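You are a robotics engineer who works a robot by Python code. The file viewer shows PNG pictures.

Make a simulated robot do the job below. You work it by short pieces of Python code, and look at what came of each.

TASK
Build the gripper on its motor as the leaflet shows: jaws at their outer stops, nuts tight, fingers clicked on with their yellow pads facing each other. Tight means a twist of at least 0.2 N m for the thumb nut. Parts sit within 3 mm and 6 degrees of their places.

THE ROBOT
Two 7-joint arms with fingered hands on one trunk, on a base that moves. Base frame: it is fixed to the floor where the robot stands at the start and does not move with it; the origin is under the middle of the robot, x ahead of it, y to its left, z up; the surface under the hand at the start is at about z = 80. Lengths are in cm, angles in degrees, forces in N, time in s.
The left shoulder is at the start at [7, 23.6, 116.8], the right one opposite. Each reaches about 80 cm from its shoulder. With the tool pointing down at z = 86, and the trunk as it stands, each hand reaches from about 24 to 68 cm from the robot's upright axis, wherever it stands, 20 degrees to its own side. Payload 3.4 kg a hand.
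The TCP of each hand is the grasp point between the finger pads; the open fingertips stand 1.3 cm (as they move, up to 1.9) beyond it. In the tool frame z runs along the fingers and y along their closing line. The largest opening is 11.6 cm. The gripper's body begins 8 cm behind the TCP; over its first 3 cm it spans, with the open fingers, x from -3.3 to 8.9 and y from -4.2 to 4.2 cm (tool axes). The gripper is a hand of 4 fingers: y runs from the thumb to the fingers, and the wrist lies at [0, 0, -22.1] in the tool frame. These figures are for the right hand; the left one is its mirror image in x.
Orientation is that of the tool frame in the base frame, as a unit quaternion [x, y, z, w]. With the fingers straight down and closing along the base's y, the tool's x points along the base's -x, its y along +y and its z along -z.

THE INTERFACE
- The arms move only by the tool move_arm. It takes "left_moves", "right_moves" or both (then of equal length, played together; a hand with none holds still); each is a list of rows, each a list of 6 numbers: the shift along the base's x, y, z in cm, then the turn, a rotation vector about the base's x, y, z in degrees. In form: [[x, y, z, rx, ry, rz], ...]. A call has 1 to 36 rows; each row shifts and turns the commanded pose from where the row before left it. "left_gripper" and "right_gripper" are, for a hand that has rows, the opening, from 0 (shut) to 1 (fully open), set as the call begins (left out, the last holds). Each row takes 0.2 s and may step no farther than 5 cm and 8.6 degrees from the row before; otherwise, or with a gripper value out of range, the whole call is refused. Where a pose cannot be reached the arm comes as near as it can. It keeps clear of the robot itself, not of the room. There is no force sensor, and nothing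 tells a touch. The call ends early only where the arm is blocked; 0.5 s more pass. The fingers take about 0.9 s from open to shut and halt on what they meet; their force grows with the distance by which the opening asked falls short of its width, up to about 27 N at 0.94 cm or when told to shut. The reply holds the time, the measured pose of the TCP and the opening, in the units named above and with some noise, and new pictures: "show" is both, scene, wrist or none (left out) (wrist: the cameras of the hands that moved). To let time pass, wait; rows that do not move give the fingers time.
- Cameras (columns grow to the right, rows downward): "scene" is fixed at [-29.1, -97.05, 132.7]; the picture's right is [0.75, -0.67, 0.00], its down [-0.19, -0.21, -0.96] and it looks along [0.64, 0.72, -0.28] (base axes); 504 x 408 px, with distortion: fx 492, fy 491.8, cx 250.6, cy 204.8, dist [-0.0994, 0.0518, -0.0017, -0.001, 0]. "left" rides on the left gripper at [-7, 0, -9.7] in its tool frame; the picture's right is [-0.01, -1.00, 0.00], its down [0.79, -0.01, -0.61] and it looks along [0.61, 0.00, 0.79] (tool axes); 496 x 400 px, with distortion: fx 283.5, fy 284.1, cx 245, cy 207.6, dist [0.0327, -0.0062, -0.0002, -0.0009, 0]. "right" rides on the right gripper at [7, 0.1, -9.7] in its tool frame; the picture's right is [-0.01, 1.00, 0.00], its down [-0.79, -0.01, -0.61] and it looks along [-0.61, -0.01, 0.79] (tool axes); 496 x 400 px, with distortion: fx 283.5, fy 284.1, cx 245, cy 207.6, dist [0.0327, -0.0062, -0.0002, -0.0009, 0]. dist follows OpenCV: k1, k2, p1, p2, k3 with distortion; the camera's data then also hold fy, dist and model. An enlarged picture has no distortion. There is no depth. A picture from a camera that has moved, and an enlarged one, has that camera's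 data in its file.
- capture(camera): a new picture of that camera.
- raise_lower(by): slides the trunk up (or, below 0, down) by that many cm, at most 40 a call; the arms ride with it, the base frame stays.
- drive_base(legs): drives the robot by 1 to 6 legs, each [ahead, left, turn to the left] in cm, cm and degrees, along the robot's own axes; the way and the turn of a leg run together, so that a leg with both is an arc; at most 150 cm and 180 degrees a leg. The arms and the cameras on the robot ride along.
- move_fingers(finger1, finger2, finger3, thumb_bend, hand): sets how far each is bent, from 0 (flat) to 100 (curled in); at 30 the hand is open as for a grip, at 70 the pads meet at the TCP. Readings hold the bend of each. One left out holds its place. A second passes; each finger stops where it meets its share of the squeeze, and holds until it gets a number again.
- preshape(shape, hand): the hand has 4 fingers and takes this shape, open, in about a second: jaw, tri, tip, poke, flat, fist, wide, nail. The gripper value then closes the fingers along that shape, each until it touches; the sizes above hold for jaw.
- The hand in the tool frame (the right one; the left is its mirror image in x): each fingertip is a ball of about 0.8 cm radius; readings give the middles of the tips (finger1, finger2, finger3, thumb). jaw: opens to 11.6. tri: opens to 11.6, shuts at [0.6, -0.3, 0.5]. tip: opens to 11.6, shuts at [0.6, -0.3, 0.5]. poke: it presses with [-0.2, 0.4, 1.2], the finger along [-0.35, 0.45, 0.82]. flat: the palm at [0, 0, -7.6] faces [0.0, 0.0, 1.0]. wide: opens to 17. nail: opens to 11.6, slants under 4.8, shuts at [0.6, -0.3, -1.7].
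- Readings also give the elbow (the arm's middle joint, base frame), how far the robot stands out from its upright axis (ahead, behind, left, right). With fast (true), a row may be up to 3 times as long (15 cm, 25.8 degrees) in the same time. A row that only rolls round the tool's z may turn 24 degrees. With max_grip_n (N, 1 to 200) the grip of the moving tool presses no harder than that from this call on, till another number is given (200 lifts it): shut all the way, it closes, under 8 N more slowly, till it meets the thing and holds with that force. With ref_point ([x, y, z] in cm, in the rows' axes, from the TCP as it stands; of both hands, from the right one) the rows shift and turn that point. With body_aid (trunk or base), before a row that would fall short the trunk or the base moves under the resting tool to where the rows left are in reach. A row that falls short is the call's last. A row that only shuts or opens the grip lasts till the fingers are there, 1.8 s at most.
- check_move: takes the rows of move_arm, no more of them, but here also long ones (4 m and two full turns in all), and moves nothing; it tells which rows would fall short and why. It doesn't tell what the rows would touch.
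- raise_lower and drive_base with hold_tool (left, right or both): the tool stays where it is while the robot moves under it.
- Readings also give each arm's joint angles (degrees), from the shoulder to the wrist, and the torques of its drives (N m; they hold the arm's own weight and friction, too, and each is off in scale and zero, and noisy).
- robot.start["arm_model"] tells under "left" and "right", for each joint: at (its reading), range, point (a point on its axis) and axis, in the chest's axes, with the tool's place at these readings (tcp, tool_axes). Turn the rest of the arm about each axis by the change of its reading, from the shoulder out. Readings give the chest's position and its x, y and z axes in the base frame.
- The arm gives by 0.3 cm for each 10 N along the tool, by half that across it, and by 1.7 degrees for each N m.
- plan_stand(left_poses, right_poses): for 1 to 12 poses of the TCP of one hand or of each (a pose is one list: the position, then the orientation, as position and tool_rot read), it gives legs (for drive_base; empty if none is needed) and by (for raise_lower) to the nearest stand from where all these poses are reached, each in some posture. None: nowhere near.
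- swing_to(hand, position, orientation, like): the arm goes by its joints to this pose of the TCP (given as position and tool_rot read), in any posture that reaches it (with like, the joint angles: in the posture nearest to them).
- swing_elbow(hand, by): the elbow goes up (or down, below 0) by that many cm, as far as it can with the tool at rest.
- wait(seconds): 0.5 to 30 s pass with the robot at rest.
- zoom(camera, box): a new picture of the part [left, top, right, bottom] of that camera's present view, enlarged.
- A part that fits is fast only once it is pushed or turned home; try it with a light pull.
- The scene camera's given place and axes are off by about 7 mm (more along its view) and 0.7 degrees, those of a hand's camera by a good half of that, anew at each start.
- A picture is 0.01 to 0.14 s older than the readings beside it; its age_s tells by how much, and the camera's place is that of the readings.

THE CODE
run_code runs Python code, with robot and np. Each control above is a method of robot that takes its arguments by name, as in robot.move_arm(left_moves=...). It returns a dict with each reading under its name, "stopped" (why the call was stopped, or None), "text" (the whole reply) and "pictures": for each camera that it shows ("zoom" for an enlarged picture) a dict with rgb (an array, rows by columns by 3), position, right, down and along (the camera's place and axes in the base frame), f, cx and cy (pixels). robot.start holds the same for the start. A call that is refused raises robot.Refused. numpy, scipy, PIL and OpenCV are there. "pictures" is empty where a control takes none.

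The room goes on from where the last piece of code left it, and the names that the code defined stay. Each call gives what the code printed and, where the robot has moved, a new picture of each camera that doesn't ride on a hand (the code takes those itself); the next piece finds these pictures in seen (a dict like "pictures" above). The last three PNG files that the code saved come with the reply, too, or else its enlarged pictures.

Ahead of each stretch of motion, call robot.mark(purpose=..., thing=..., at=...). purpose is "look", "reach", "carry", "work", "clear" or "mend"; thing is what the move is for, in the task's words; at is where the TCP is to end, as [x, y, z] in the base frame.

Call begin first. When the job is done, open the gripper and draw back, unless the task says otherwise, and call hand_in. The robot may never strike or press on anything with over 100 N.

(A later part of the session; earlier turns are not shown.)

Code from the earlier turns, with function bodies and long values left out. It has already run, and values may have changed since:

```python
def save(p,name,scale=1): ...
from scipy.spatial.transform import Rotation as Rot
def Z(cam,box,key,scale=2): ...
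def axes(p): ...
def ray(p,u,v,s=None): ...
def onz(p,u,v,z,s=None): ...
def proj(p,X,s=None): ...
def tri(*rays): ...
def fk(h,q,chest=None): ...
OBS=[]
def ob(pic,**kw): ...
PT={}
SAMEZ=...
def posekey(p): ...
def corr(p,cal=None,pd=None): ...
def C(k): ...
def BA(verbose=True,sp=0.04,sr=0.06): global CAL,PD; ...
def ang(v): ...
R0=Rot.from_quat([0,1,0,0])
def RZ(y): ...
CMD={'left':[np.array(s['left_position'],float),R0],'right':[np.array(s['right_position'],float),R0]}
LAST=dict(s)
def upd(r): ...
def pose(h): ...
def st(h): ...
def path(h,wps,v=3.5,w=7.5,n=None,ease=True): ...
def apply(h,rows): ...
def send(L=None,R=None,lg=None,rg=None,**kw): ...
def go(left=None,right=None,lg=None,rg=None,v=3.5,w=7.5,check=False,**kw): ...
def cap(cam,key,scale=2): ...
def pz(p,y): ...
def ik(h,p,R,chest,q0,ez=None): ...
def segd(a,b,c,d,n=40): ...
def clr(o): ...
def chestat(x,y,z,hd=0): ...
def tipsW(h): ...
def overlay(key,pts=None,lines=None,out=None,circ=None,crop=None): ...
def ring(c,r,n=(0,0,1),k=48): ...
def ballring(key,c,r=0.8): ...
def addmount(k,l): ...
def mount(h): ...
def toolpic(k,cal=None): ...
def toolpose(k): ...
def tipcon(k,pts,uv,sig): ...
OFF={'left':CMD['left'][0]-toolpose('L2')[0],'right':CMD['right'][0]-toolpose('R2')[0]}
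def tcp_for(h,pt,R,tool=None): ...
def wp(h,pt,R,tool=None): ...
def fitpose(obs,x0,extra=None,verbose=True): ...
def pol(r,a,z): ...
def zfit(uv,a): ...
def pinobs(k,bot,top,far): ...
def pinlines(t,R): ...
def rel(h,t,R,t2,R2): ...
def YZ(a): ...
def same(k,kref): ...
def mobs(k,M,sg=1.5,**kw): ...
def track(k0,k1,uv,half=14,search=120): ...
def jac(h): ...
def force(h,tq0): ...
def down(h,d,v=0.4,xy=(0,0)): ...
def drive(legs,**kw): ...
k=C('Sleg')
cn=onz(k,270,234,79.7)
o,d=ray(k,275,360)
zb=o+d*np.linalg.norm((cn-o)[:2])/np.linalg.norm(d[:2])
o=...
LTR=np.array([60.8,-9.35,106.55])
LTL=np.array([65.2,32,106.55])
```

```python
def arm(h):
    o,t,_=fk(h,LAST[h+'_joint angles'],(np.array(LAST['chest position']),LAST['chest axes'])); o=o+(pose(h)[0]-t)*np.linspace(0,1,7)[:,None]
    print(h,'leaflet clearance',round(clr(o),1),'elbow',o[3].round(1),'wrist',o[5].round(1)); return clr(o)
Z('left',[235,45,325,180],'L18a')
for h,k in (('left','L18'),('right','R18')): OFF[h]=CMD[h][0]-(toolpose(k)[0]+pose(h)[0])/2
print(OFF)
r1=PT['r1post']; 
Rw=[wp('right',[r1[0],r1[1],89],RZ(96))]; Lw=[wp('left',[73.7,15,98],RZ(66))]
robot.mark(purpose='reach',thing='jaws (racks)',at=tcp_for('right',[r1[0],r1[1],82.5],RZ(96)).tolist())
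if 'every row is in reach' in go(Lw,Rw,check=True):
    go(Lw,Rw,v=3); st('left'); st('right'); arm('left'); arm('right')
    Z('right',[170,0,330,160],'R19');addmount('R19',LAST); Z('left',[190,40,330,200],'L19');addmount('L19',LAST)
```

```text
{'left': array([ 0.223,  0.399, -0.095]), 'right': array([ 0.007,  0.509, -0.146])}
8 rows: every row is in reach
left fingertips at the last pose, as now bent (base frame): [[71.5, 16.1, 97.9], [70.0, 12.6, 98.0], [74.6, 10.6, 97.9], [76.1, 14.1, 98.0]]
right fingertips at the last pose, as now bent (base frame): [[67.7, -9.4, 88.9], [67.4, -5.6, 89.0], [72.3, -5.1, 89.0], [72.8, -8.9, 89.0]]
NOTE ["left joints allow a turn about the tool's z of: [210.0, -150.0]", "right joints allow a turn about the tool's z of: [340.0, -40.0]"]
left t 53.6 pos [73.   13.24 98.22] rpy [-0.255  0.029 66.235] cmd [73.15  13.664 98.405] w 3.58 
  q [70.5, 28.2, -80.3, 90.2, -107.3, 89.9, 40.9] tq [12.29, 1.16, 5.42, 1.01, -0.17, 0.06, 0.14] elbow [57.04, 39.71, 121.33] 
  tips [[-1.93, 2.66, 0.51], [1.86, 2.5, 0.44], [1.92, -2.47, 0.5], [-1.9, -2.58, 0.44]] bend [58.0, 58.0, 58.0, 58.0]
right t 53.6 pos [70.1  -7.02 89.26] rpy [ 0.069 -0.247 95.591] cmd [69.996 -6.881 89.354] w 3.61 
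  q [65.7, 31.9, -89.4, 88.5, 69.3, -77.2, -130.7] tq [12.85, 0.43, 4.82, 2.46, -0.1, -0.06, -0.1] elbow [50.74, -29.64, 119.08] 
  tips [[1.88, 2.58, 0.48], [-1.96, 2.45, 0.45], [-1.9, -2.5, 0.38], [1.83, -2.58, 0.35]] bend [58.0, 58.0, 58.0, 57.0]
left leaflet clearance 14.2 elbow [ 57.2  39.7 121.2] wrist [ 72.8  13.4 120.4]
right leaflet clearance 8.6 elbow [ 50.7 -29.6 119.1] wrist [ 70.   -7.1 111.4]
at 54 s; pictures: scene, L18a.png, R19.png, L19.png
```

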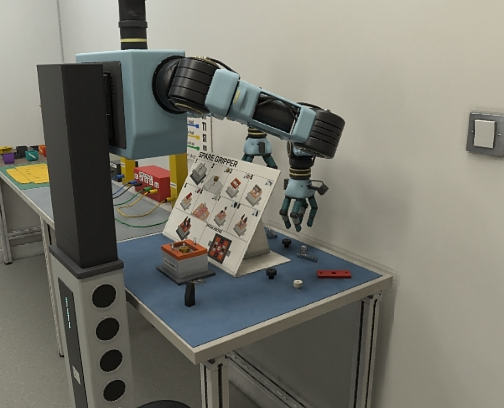

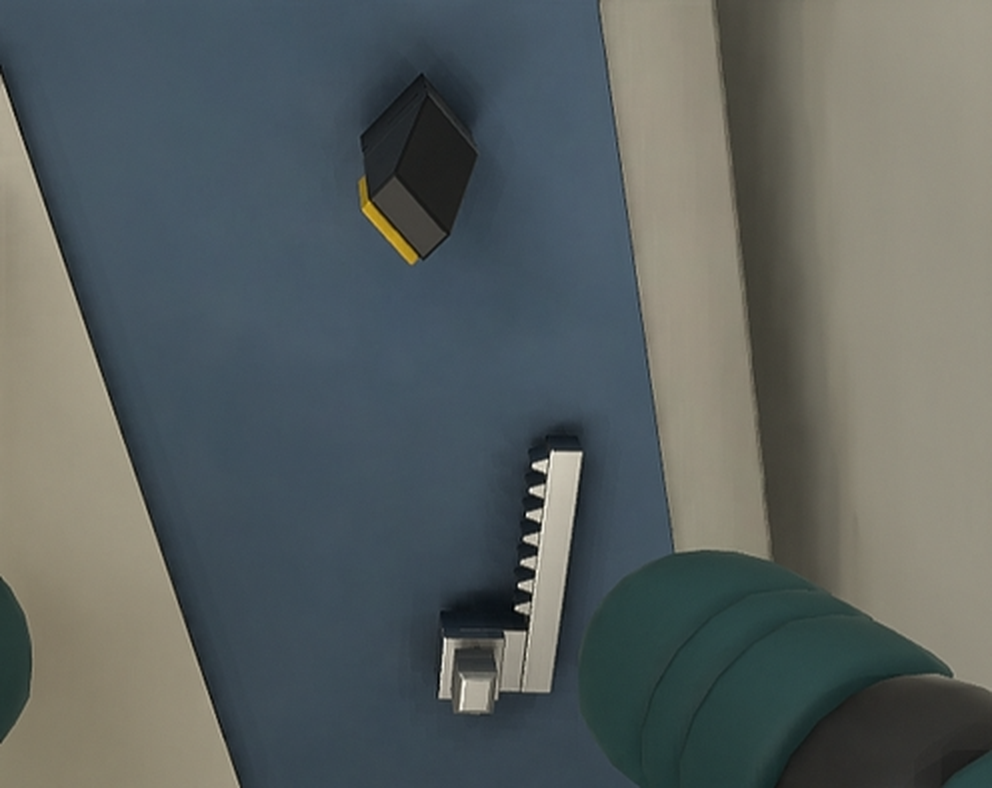

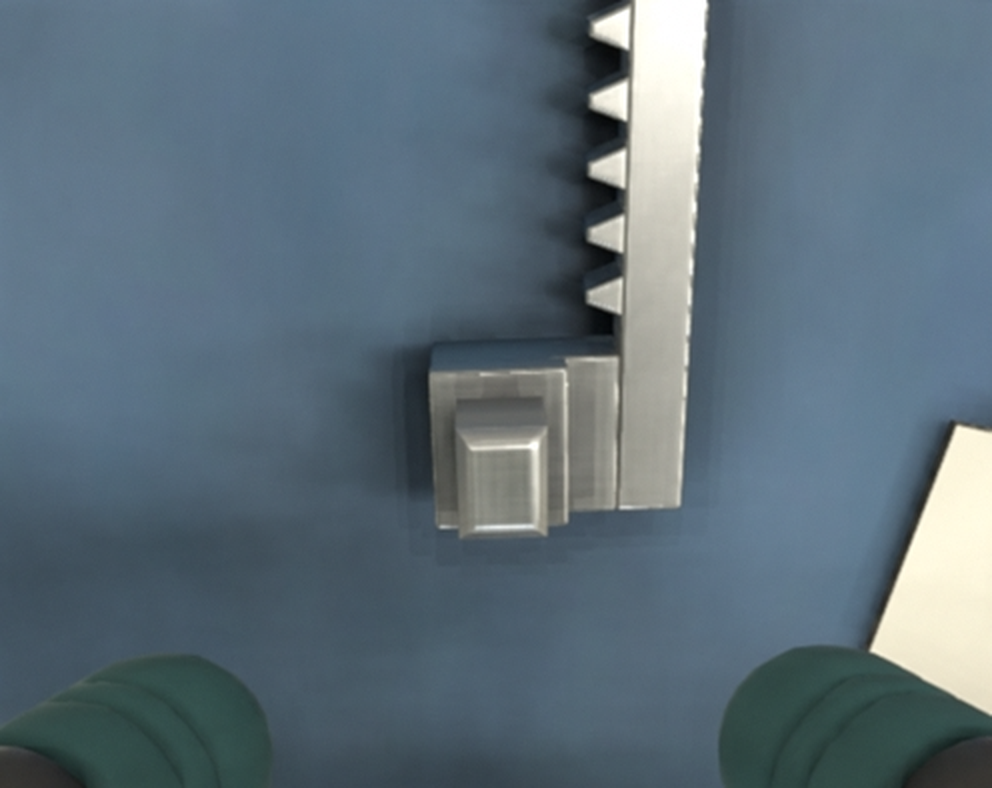

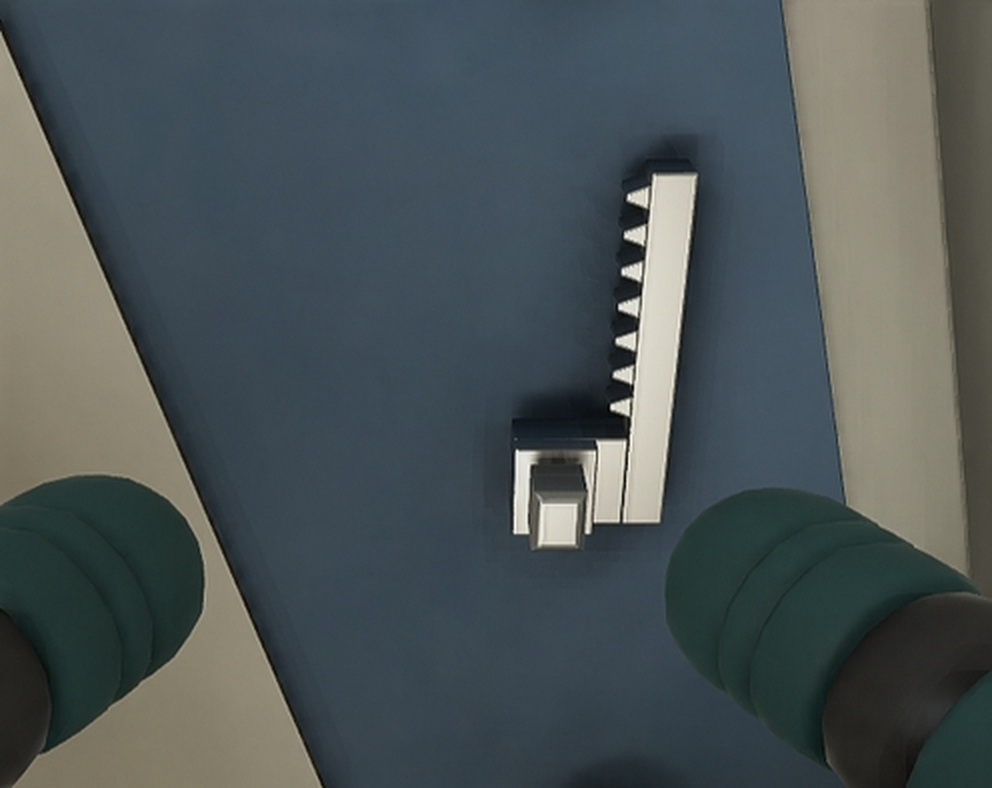

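```python
OBS[:]=[o for o in OBS if o[1] not in ('r1post','r1b')]
ob('R19',r1post=(503,486,2),r1b=(681,507,2),r1e=(429,372,2),r1f=(566,369,2),r1g=(568,522,2),foot=(955,427,3))
ob('R17a',r1post=(298,319,2),r1b=(438,349,2),r1e=(267,258,2),r1f=(346,256,2),r1g=(363,355,2),nut2=(281,711,2),foot=(608,302,2))
ob('Rrack',r1post=(422,485,3),r1b=(455,316,3),r1f=(361,405,3),r1g=(458,396,3))
ob('Sback',r1post=(584,306,3),r1b=(500,401,2),r1g=(536,364,3),r1f=(596,377,3),r2post=(181,106,3),r2b=(268,178,3))
ob('L19',r2post=(558,524),r2b=(660,523),r2a=(697,173),r2e=(515,450),r2f=(596,450),r2i=(652,174))
ob('L18a',r2post=(474,695),r2b=(550,692),r2a=(582,451),r2e=(441,639),r2f=(503,639),r2i=(551,450),f2a=(395,174),f2b=(448,235),f2c=(424,259),f2d=(371,199))
ob('L17a',r2post=(421,730,2),r2b=(476,745),r2a=(582,458),r2e=(384,669,2),r2f=(450,673,3),r2i=(548,455),f2a=(551,49),f2b=(589,135),f2c=(552,164),f2d=(511,83))
ob('R18',nut2=(474,211,1),foot=(591,60,1),sF=(934,323,1.5),r1post=(497,71,1.5)); ob('L18',nut2=(562,418,1),foot=(516,492,1),cap=(462,603,1),bM=(567,579,1))
SAMEZ+= [['r1post','r2post'],['r1a','r1b','r2a','r2b','r2i'],['r1e','r1f','r1g','r2e','r2f'],['f2a','f2b','f2c','f2d'],['r1c','r1d']]
BA(True,sp=.09,sr=.1)
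for n in sorted(PT):
    if n[:2] in ('r1','r2','f2') or n in('nut2','sF'): print(n,PT[n])
y1=ang(PT['r1b']-PT['r1a'])-90; y2=ang(PT['r2b']-PT['r2a'])-90; print(y1,y2)
for n in ['r1a','r1b','r1c','r1e','r1f','r1g']: print(n,YZ(y1).inv().apply(PT[n]-PT['r1post']))
for n in ['r2a','r2b','r2i','r2e','r2f']: print(n,YZ(y2).inv().apply(PT[n]-PT['r2post']))
print('teeth2',[YZ(y2).inv().apply(onz(C('L19'),*uv,PT['r2a'][2])-PT['r2post'])[:2] for uv in [(627,199),(624,236),(621,272),(619,308),(616,342),(613,375),(610,408)]])
print('teeth1',[YZ(y1).inv().apply(onz(C('R19'),*uv,PT['r2a'][2])-PT['r1post'])[:2] for uv in [(588,30),(588,103),(587,171),(587,235),(586,297)]])
print('post',[YZ(y1).inv().apply(onz(C('R19'),*uv,PT['r1post'][2]-.15)-PT['r1post'])[:2] for uv in [(456,428),(547,426),(547,536),(460,539)]])
for h,k in (('left','L19'),('right','R19')): print(h,toolpose(k)[0],pose(h)[0],(toolpose(k)[1]*R0.inv()).as_euler('xyz',degrees=True))
```

```text
cost 62.85905619483193 n 562
scene [-0.006 -0.25  -0.884  0.451  0.169  0.357] +- [0.204 0.201 0.228 0.085 0.089 0.073]
left [-0.017 -0.258  0.332 -0.027 -0.07  -0.493] +- [0.038 0.057 0.091 0.084 0.094 0.111]
right [-0.186  0.198 -0.147  0.123  0.151 -0.119] +- [0.053 0.058 0.1   0.088 0.111 0.095]
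  big ('R18', 'sF') [7.74  8.505]
f2a [75.709 21.048 85.542]
f2b [76.321 19.572 85.541]
f2c [75.708 19.307 85.539]
f2d [75.07  20.755 85.537]
nut2 [71.473 -1.114 82.258]
r1a [ 68.691 -15.152  81.061]
r1b [67.874 -8.654 81.059]
r1c [ 68.74  -15.16   80.019]
r1d [67.935 -8.67  80.015]
r1e [ 71.108 -10.053  81.588]
r1f [ 69.547 -10.231  81.59 ]
r1g [69.304 -8.503 81.589]
r1post [70.203 -9.279 83.004]
r2a [77.764 12.466 81.06 ]
r2b [75.239  6.392 81.059]
r2e [73.114  9.181 81.589]
r2f [74.566  8.596 81.59 ]
r2i [77.05  12.752 81.06 ]
r2post [73.5    8.098 83.003]
sF [41.355  3.711 89.038]
7.167131467136727 -202.5749120112832
r1a [-2.232 -5.638 -1.942]
r1b [-2.232  0.911 -1.945]
r1c [-2.185 -5.652 -2.984]
r1e [ 0.802 -0.881 -1.415]
r1f [-0.769 -0.863 -1.414]
r1g [-0.795  0.883 -1.415]
r2a [-2.261 -5.671 -1.942]
r2b [-2.261  0.907 -1.943]
r2i [-1.492 -5.661 -1.942]
r2e [ 0.772 -0.852 -1.413]
r2f [-0.793 -0.869 -1.413]
teeth2 [array([-1.075, -5.25 ]), array([-1.075, -4.63 ]), array([-1.072, -4.008]), array([-1.088, -3.367]), array([-1.083, -2.744]), array([-1.077, -2.122]), array([-1.07 , -1.481])]
teeth1 [array([-1.004, -4.027]), array([-1.014, -3.385]), array([-1.012, -2.757]), array([-1.021, -2.136]), array([-1.019, -1.506])]
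post [array([ 0.5  , -0.591]), array([-0.493, -0.577]), array([-0.49 ,  0.619]), array([0.503, 0.618])]
left [73.038 13.263 98.228] [73.   13.24 98.22] [-0.185  0.169 66.354]
right [70.129 -7.131 89.39 ] [70.1  -7.02 89.26] [-0.003 -0.215 95.496]
at 54 s; pictures: none, as the robot has not moved
```

```python
OBS[:]=[o for o in OBS if not(o[0]=='R18' and o[1]=='sF')]; BA(False,sp=.09,sr=.1)
ch=(np.array(LAST['chest position']),LAST['chest axes'])
for h,pt,y in (('right',PT['r1post'],97),('left',PT['r2post'],67.4)):
    p=tcp_for(h,[pt[0],pt[1],82.4],RZ(y)); q0=np.array(LAST[h+'_joint angles'],float)
    for ez in (114,116,118,120,122,124,127):
        q,o,e=ik(h,p,RZ(y),ch,q0,ez=ez); print(h,o[3].round(1),round(clr(o),1),q.round(0))
```

```text
right [ 48.8 -27.4 114.1] 5.0 [  52.   27.  -80.   78.   59.  -76. -139.]
right [ 50.  -27.7 116. ] 5.4 [  59.   27.  -89.   78.   65.  -71. -136.]
right [ 51.2 -27.6 118. ] 5.7 [  65.   27.  -98.   78.   71.  -67. -134.]
right [ 52.3 -27.2 119.9] 6.1 [  71.   26. -107.   78.   76.  -62. -133.]
right [ 53.3 -26.5 121.9] 6.4 [  76.   24. -116.   78.   83.  -57. -132.]
right [ 54.2 -25.5 123.9] 6.6 [  82.   21. -125.   78.   89.  -52. -131.]
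right [ 55.4 -23.1 126.8] 7.0 [  89.   15. -138.   78.  102.  -43. -132.]
left [ 55.1  29.5 114. ] 2.8 [  55.    6.  -82.   58. -122.   76.   35.]
left [ 56.3  29.5 116. ] 3.9 [  61.    6.  -92.   58. -112.   71.   37.]
left [ 57.3  29.2 117.9] 4.8 [  67.    6. -102.   58. -103.   66.   39.]
left [ 58.   28.5 119.9] 5.6 [  72.    4. -112.   58.  -94.   61.   40.]
left [ 58.5  27.4 121.8] 6.3 [  77.    1. -122.   58.  -84.   56.   40.]
left [ 58.7  25.9 123.7] 6.8 [  82.   -2. -133.   58.  -72.   50.   38.]
left [ 58.5  23.3 125.9] 7.2 [  88.   -9. -147.   58.  -53.   43.   33.]
at 54 s; pictures: none, as the robot has not moved
```

```python
def RT(h,yaw,tilt): return RZ(yaw)*Rot.from_euler('y',tilt if h=='left' else -tilt,degrees=True)
for h,k in (('left','L19'),('right','R19')): OFF[h]=CMD[h][0]-toolpose(k)[0]
for h,pt,y in (('right',PT['r1post'],97),('left',PT['r2post'],67.4)):
    R=RT(h,y,10); p=tcp_for(h,[pt[0],pt[1],82.4],R); q0=np.array(LAST[h+'_joint angles'],float)
    print(h,[(ez,round(clr(ik(h,p,R,ch,q0,ez=ez)[1]),1)) for ez in (114,116,118,120,122,124,127)], ik(h,p,R,ch,q0,ez=122)[1][5])
```

```text
right [(114, np.float64(7.6)), (116, np.float64(7.8)), (118, np.float64(8.0)), (120, np.float64(8.2)), (122, np.float64(8.3)), (124, np.float64(8.5)), (127, np.float64(8.6))] [ 70.505 -11.331 105.037]
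left [(114, np.float64(3.0)), (116, np.float64(4.1)), (118, np.float64(5.1)), (120, np.float64(6.0)), (122, np.float64(6.8)), (124, np.float64(7.4)), (127, np.float64(8.0))] [ 74.328   9.987 105.027]
at 54 s; pictures: none, as the robot has not moved
```

```python
r1=PT['r1post']; Rr=RT('right',97.3,10)
robot.mark(purpose='reach',thing='first jaw (rack)',at=tcp_for('right',[r1[0],r1[1],82.4],Rr).tolist())
go(right=[wp('right',[r1[0],r1[1],85.3],Rr),wp('right',[r1[0],r1[1],82.4],Rr)],v=1.6,w=5); st('right'); arm('right')
Z('right',[150,20,350,250],'R20');addmount('R20',LAST); Z('scene',[275,222,335,270],'S20')
```

```text
NOTE ["right joints allow a turn about the tool's z of: [350.0, -30.0]"]
right t 55.2 pos [69.79 -7.8  83.1 ] rpy [ -0.078 -10.318  97.17 ] cmd [69.853 -7.263 83.189] w 3.61 
  q [57.4, 33.5, -87.2, 80.3, 73.6, -64.3, -144.1] tq [11.96, 1.98, 4.44, 2.72, 0.0, 0.12, -0.05] elbow [48.51, -30.23, 116.39] 
  tips [[1.88, 2.58, 0.48], [-1.96, 2.45, 0.45], [-1.9, -2.5, 0.38], [1.83, -2.58, 0.35]] bend [58.0, 58.0, 58.0, 57.0]
right leaflet clearance 7.9 elbow [ 48.7 -30.3 116.1] wrist [ 70.1 -11.7 104.9]
at 55 s; pictures: scene, R20.png, S20.png
```

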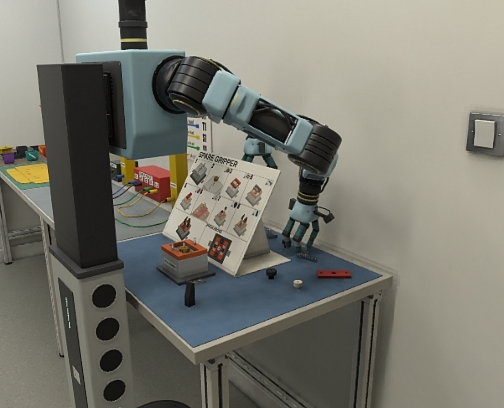

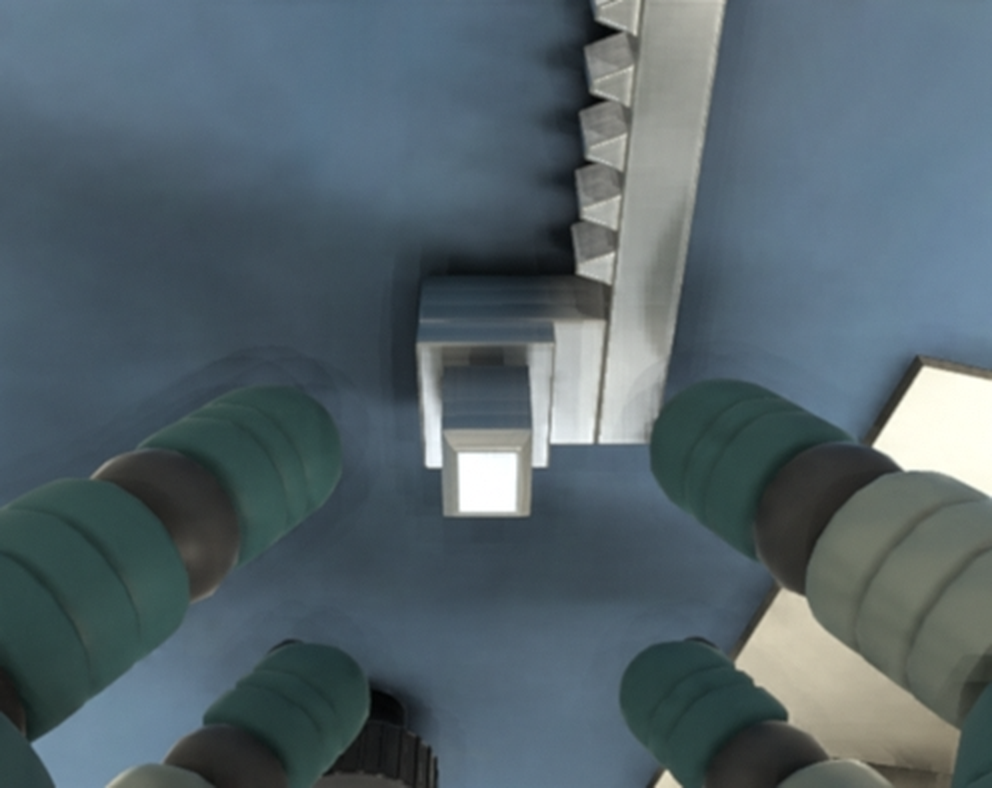

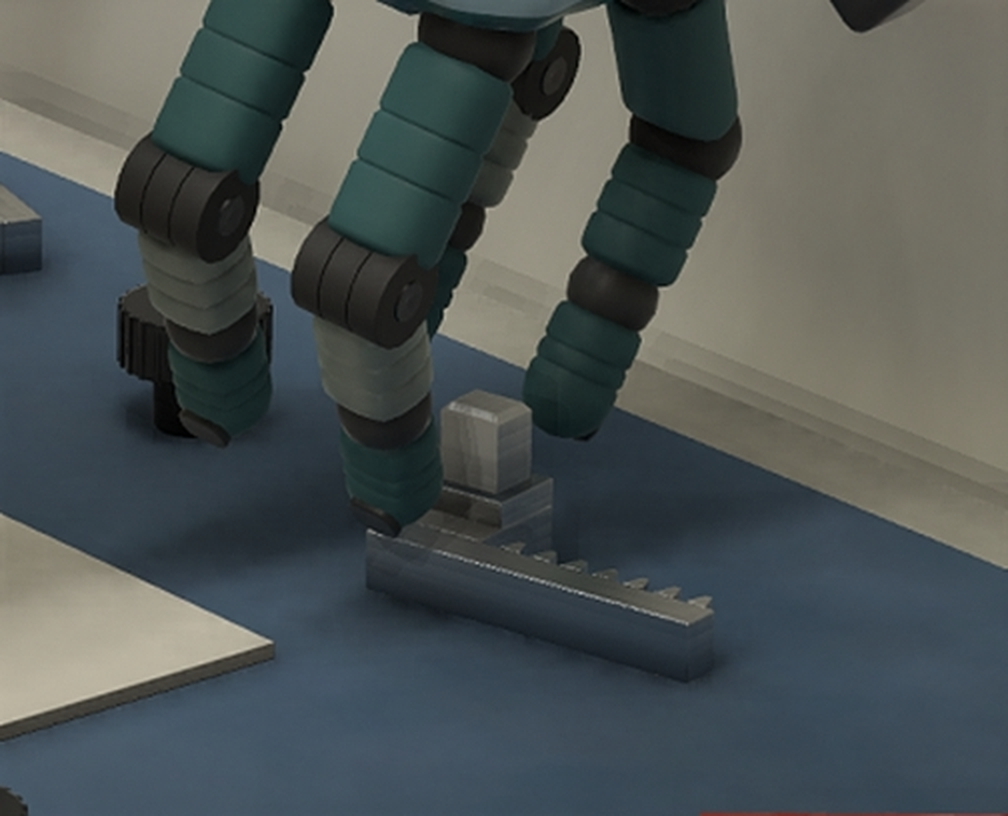

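```python
send(R=[[0]*6],rg=0.0,max_grip_n=25); st('right')
Z('right',[150,20,350,250],'R21')
robot.mark(purpose='carry',thing='first jaw (rack)',at=[38.4,9.1,89.0])
c0,Rc=CMD['right']; go(right=[(c0+[0,0,3.5],Rc)],v=1.2); st('right')
Z('right',[150,20,350,250],'R22'); Z('scene',[275,212,335,260],'S22')
```

```text
NOTE ["right joints allow a turn about the tool's z of: [350.0, -30.0]"]
right t 57.0 pos [69.8  -7.83 83.1 ] rpy [ -0.078 -10.318  97.17 ] cmd [69.853 -7.263 83.189] w 0.21 
  q [57.4, 33.6, -87.3, 80.4, 73.5, -64.3, -144.0] tq [12.26, 0.83, 4.34, 2.73, 0.11, 0.02, -0.18] elbow [48.51, -30.23, 116.39] 
  tips [[1.91, 0.98, 0.53], [-1.95, 0.42, 0.36], [-1.89, -0.49, 0.36], [1.89, -1.03, 0.52]] bend [69.0, 71.0, 71.0, 68.0]
NOTE ["right joints allow a turn about the tool's z of: [350.0, -30.0]"]
right t 58.5 pos [69.85 -7.72 86.64] rpy [ -0.154 -10.232  97.177] cmd [69.853 -7.263 86.689] w 0.23 
  q [60.9, 36.3, -87.1, 85.9, 75.3, -67.4, -141.7] tq [13.98, 2.05, 5.55, 3.11, 0.17, 0.03, -0.19] elbow [48.92, -31.4, 117.88] 
  tips [[1.91, 0.98, 0.53], [-1.95, 0.42, 0.36], [-1.95, -0.48, 0.25], [1.89, -0.99, 0.47]] bend [69.0, 72.0, 72.0, 68.0]
at 58 s; pictures: scene, R21.png, R22.png, S22.png
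```

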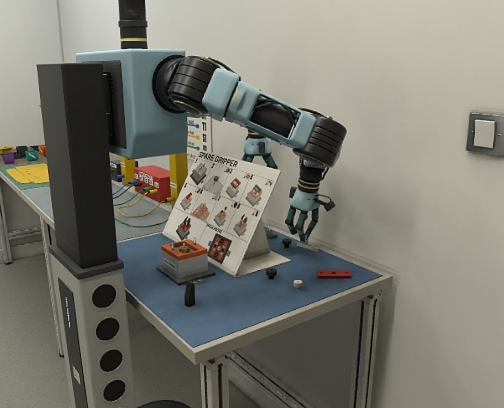

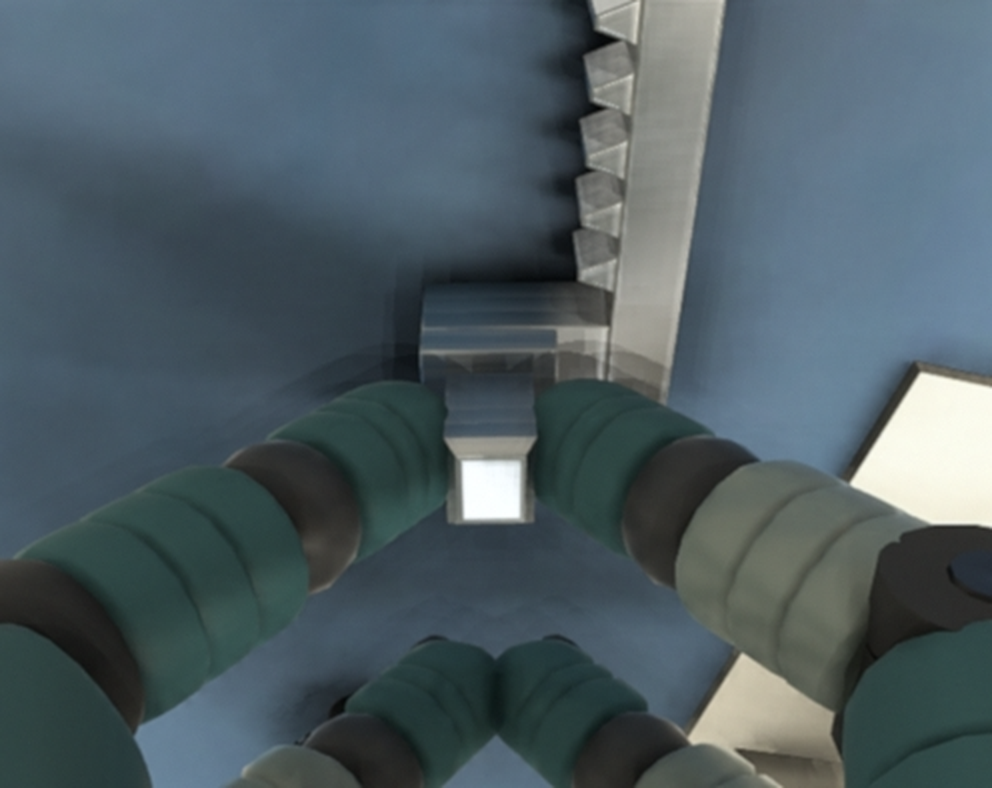

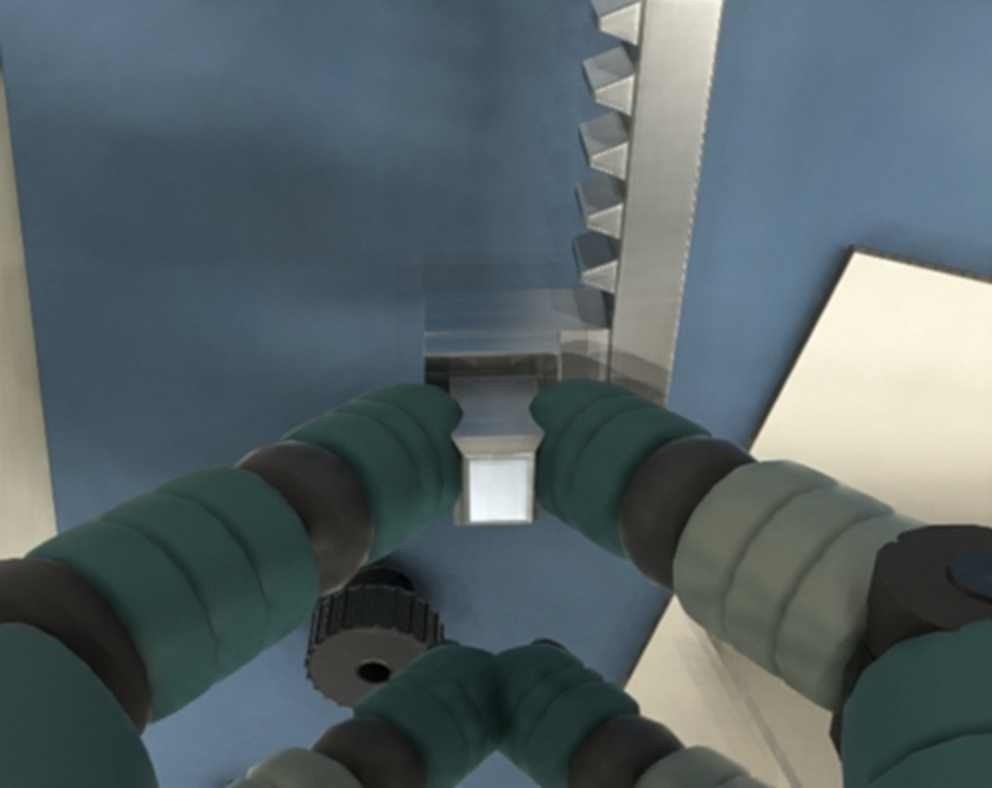

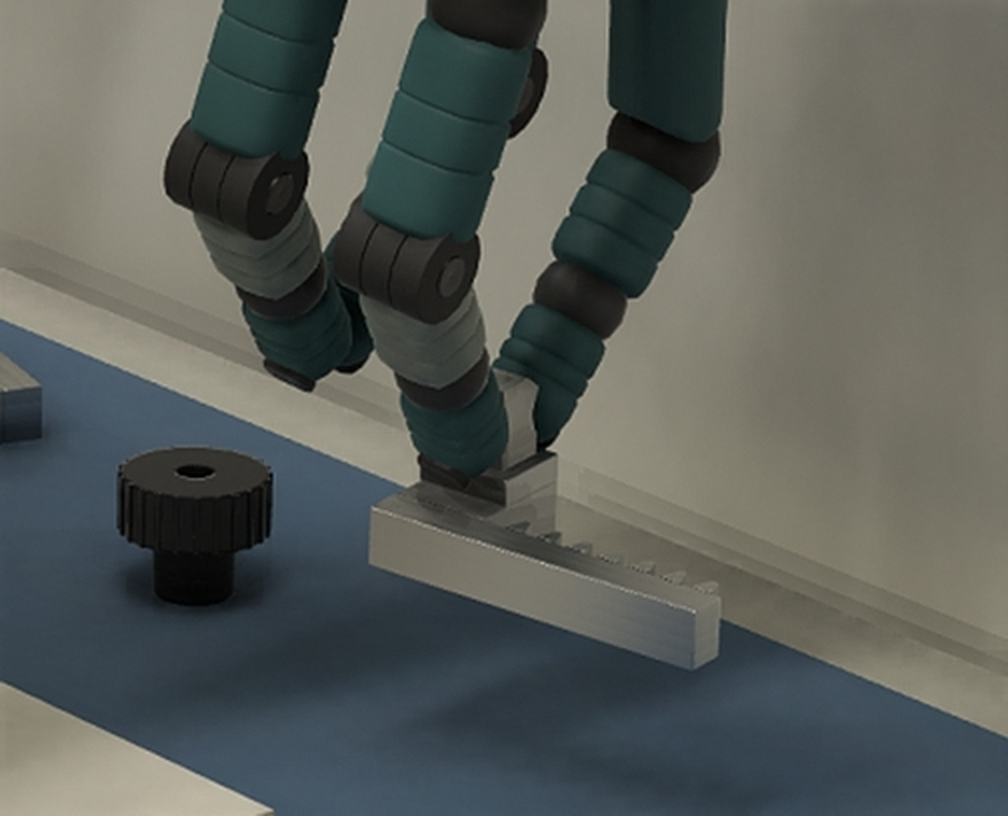

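```python
go(right=[(c0+[0,-2,9],Rc),wp('right',[67,-20,96],RT('right',92,10))],v=2.5); st('right'); arm('right')
robot.mark(purpose='reach',thing='second jaw (rack)',at=tcp_for('left',[73.5,8.1,82.4],RT('left',67.4,10)).tolist())
r=upd(robot.swing_elbow(hand='left',by=11)); st('left'); arm('left')
Z('scene',[200,70,380,216],'S23')
L=[]
for h in ('left','right'):
    o,t,_=fk(h,LAST[h+'_joint angles'],(np.array(LAST['chest position']),LAST['chest axes']))
    L+=[ballring('S23',o[3]+(o[5]-o[3])*f,4.5) for f in (0,.33,.66,1)]
overlay('S23',None,L+[[LTR,LTL]])
```

```text
NOTE ["right joints allow a turn about the tool's z of: [310.0, -30.0]"]
right t 60.6 pos [ 66.96 -18.22  96.74] rpy [ -0.186 -10.378  92.05 ] cmd [ 66.763 -17.964  96.789] w 0.24 
  q [65.6, 60.6, -79.3, 105.4, 83.6, -76.3, -142.9] tq [11.68, 2.3, 5.48, 1.9, 0.11, -0.04, -0.12] elbow [42.21, -39.39, 123.34] 
  tips [[1.91, 0.98, 0.53], [-1.95, 0.42, 0.36], [-1.95, -0.48, 0.25], [1.89, -0.99, 0.47]] bend [69.0, 72.0, 72.0, 68.0]
right leaflet clearance 18.6 elbow [ 42.2 -39.6 123.1] wrist [ 66.9 -22.1 118.6]
left t 62.1 pos [73.06 13.43 98.22] rpy [-0.034  0.159 65.918] cmd [73.15  13.664 98.405] w 3.58 
  q [100.2, 23.6, -118.6, 90.1, -79.9, 65.6, 41.9] tq [13.07, 0.56, 5.08, -1.11, -0.24, 0.09, 0.23] elbow [58.89, 37.81, 132.39] 
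  tips [[-1.93, 2.66, 0.51], [1.86, 2.5, 0.44], [1.92, -2.47, 0.5], [-1.9, -2.58, 0.44]] bend [58.0, 58.0, 58.0, 58.0]
left leaflet clearance 16.9 elbow [ 58.9  37.8 132.4] wrist [ 72.9  13.5 120.4]
at 62 s; pictures: scene, S23.png, S23_o.png
```

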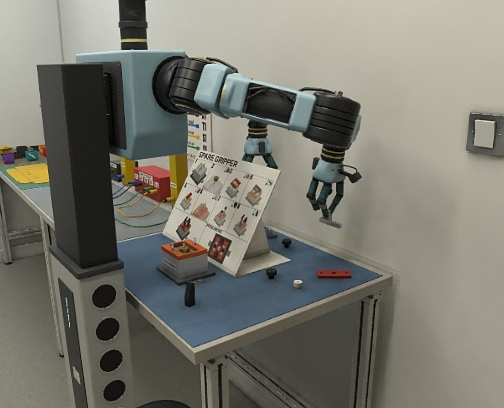

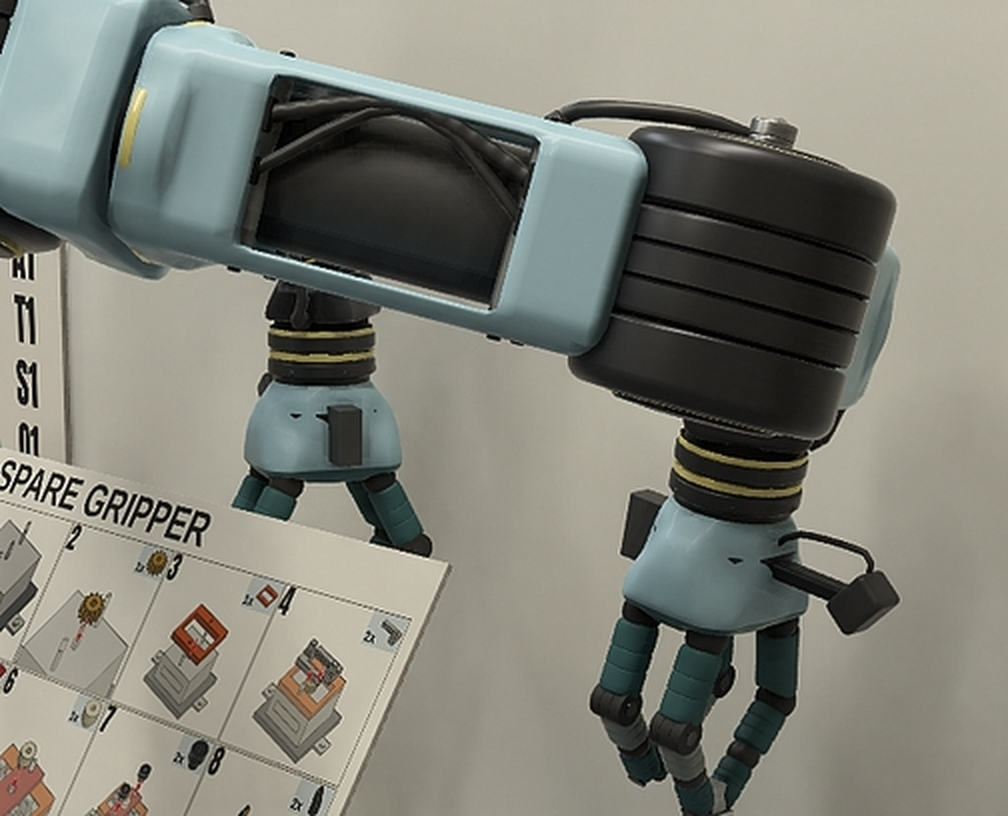

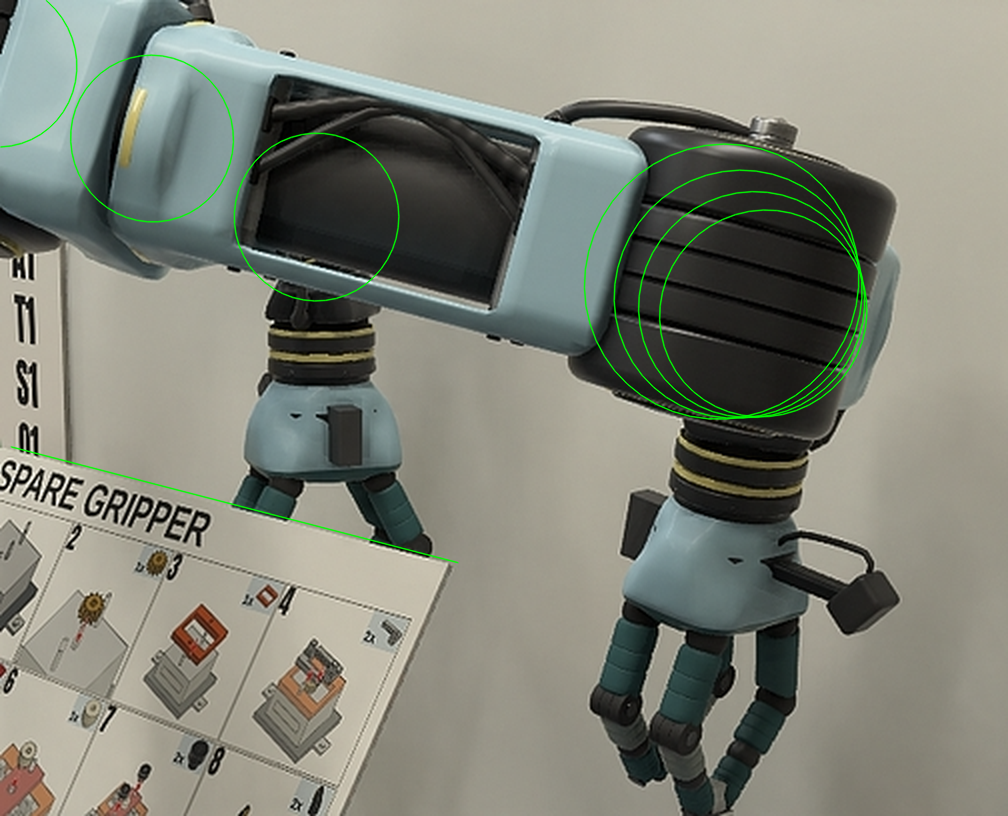

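```python
r2=PT['r2post']; Rl=RT('left',67.4,10)
Lw=[wp('left',[r2[0],r2[1],86.5],Rl)]
if 'every row is in reach' in go(Lw,check=True):
    go(Lw,v=2.5); st('left'); arm('left')
    Z('left',[150,0,350,230],'L24');addmount('L24',LAST); Z('scene',[200,110,330,215],'S24')
```

```text
6 rows: every row is in reach
left fingertips at the last pose, as now bent (base frame): [[71.1, 9.1, 86.7], [69.8, 5.7, 87.5], [74.4, 3.7, 87.4], [75.8, 7.2, 86.8]]
NOTE ["left joints allow a turn about the tool's z of: [200.0, -140.0]"]
left t 64.7 pos [72.78  6.46 87.56] rpy [ 0.027  9.773 67.319] cmd [72.937  6.843 87.501] w 3.58 
  q [82.7, 11.7, -117.6, 69.8, -77.6, 54.1, 35.5] tq [13.33, 0.48, 4.69, -0.61, -0.02, -0.01, 0.1] elbow [59.41, 32.37, 124.48] 
  tips [[-1.93, 2.66, 0.51], [1.86, 2.5, 0.44], [1.92, -2.47, 0.5], [-1.9, -2.58, 0.44]] bend [58.0, 58.0, 58.0, 58.0]
left leaflet clearance 9.6 elbow [ 59.5  32.1 124.4] wrist [ 74.1   9.9 109.4]
at 65 s; pictures: scene, L24.png, S24.png
```

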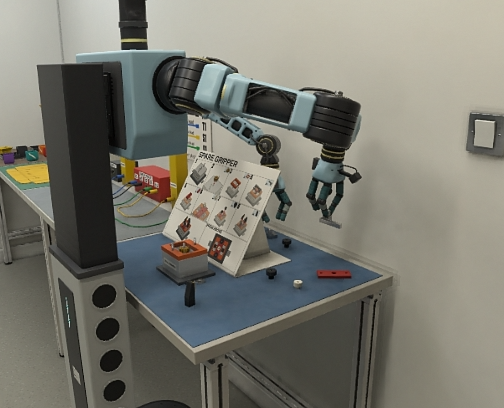

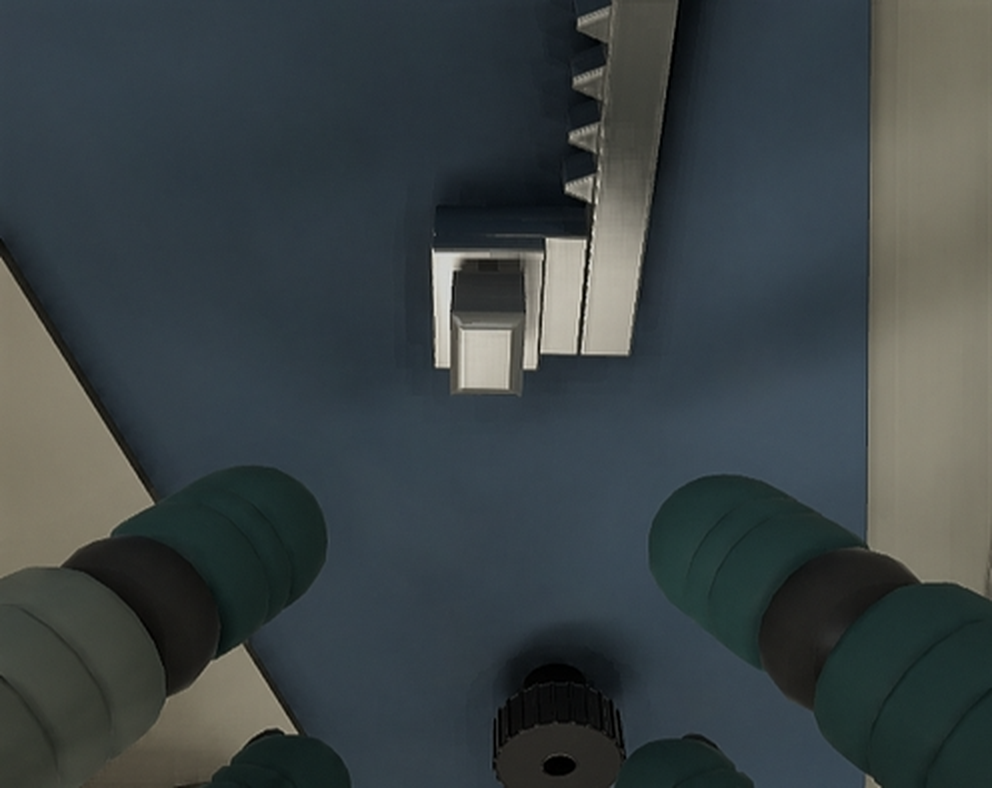

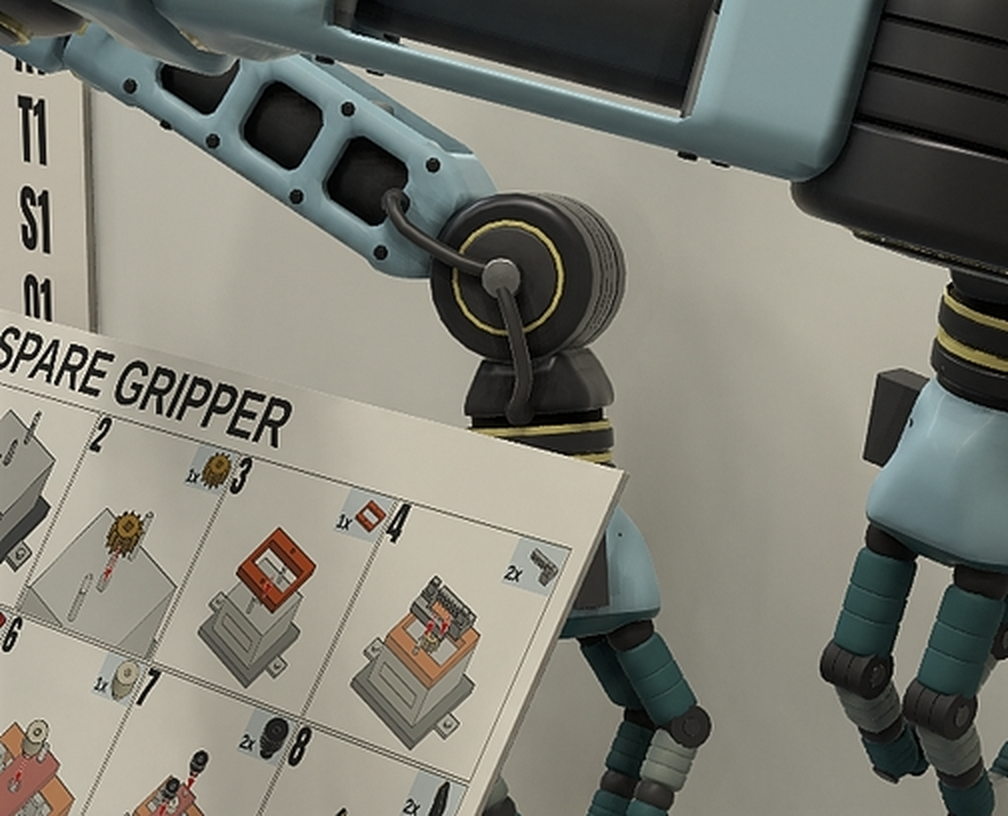

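```python
ob('L24',r2post=(486,358,2),r2b=(630,354,2),r2e=(433,251,2),r2f=(545,251,2),nut2=(559,765,2))
BA(False,sp=.09,sr=.1); r2=PT['r2post']; OFF['left']=CMD['left'][0]-toolpose('L24')[0]; print(r2,OFF['left'])
go(left=[wp('left',[r2[0],r2[1],82.4],Rl)],v=1.3); st('left'); arm('left')
Z('left',[150,20,350,250],'L25');addmount('L25',LAST)
```

```text
[73.518  8.112 82.977] [ 0.145  0.595 -0.043]
NOTE ["left joints allow a turn about the tool's z of: [200.0, -150.0]"]
left t 66.2 pos [72.87  6.62 83.21] rpy [ 0.123  9.71  67.327] cmd [72.978  7.059 83.18 ] w 3.58 
  q [76.5, 8.9, -118.2, 61.9, -78.2, 51.6, 31.6] tq [13.06, 0.46, 3.69, -0.92, -0.12, -0.09, 0.22] elbow [58.72, 30.89, 121.77] 
  tips [[-1.93, 2.66, 0.51], [1.86, 2.5, 0.44], [1.92, -2.47, 0.5], [-1.9, -2.58, 0.44]] bend [58.0, 58.0, 58.0, 58.0]
left leaflet clearance 6.7 elbow [ 58.8  30.7 121.5] wrist [ 74.3  10.1 105.1]
at 66 s; pictures: scene, L25.png
```

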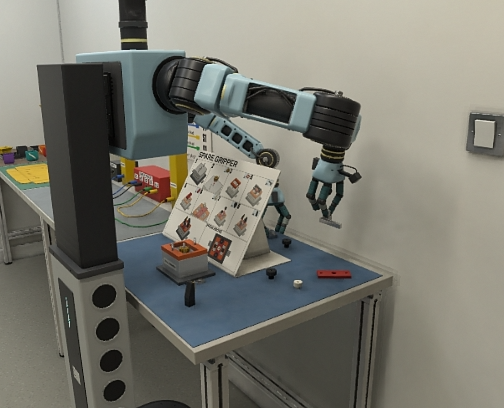

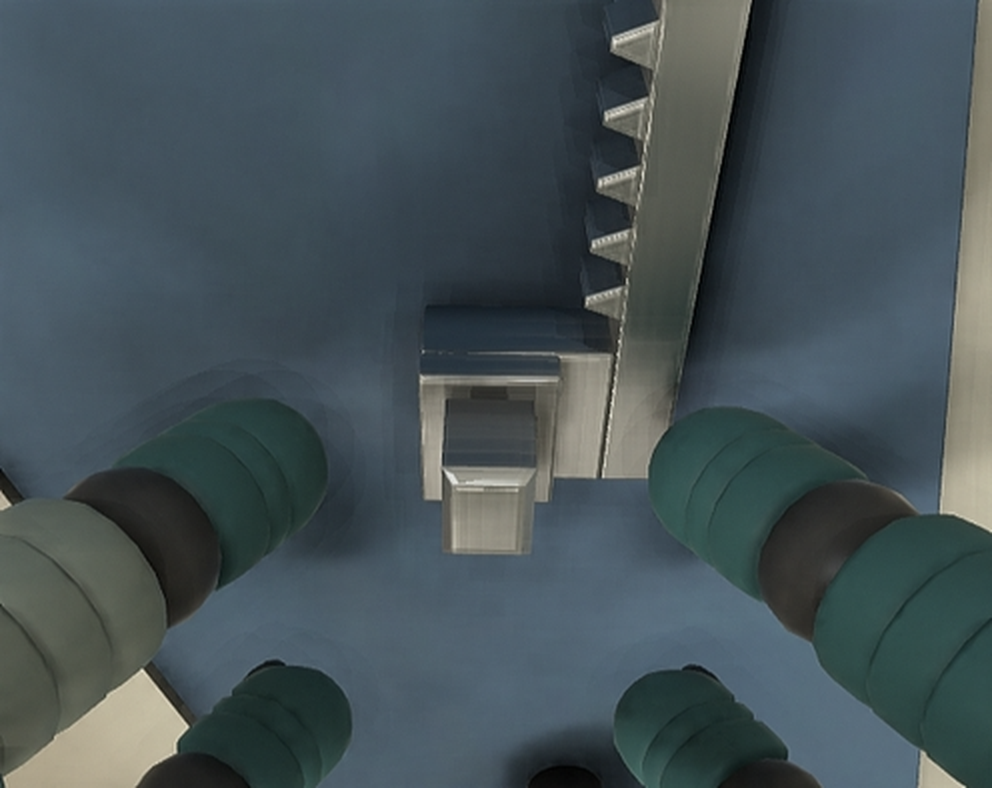

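```python
send(L=[[0]*6],lg=0.0,max_grip_n=25); print(LAST['left_fingertips'])
robot.mark(purpose='carry',thing='second jaw (rack)',at=[37.9,2.4,89.0])
c0,Rc=CMD['left']
Lw=[(c0+[0,0,2.5],Rc),(c0+[-0.5,2,14],Rc),wp('left',[72,18,112.8],RT('left',78,10))]
if 'every row is in reach' in go(Lw,check=True):
    go(Lw,v=3); st('left'); arm('left')
    Z('left',[150,20,350,250],'L26'); Z('right',[150,20,350,250],'R26')
```

```text
NOTE ["left joints allow a turn about the tool's z of: [200.0, -150.0]"]
[[-1.88, 0.9, 0.35], [1.89, 0.77, 0.37], [1.9, -0.34, 0.42], [-1.87, -1.19, 0.43]]
11 rows: every row is in reach
left fingertips at the last pose, as now bent (base frame): [[71.1, 18.4, 112.9], [70.5, 14.8, 113.6], [71.6, 14.5, 113.6], [73.2, 18.0, 112.9]]
NOTE ["left joints allow a turn about the tool's z of: [220.0, -140.0]"]
left t 72.0 pos [ 71.61  16.48 113.57] rpy [-0.007 10.034 77.858] cmd [ 71.775  16.849 113.58 ] w 0.67 
  q [113.4, 40.5, -108.4, 99.9, -66.3, 77.0, 46.6] tq [11.12, -0.98, 5.71, -1.93, -0.07, -0.11, 0.21] elbow [54.3, 45.1, 137.57] 
  tips [[-1.81, 0.83, 0.43], [1.89, 0.72, 0.38], [1.96, -0.3, 0.31], [-1.95, -1.07, 0.41]] bend [70.0, 71.0, 73.0, 67.0]
left leaflet clearance 29.5 elbow [ 54.6  45.1 137.5] wrist [ 72.3  20.3 135.4]
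at 72 s; pictures: scene, L26.png, R26.png
```

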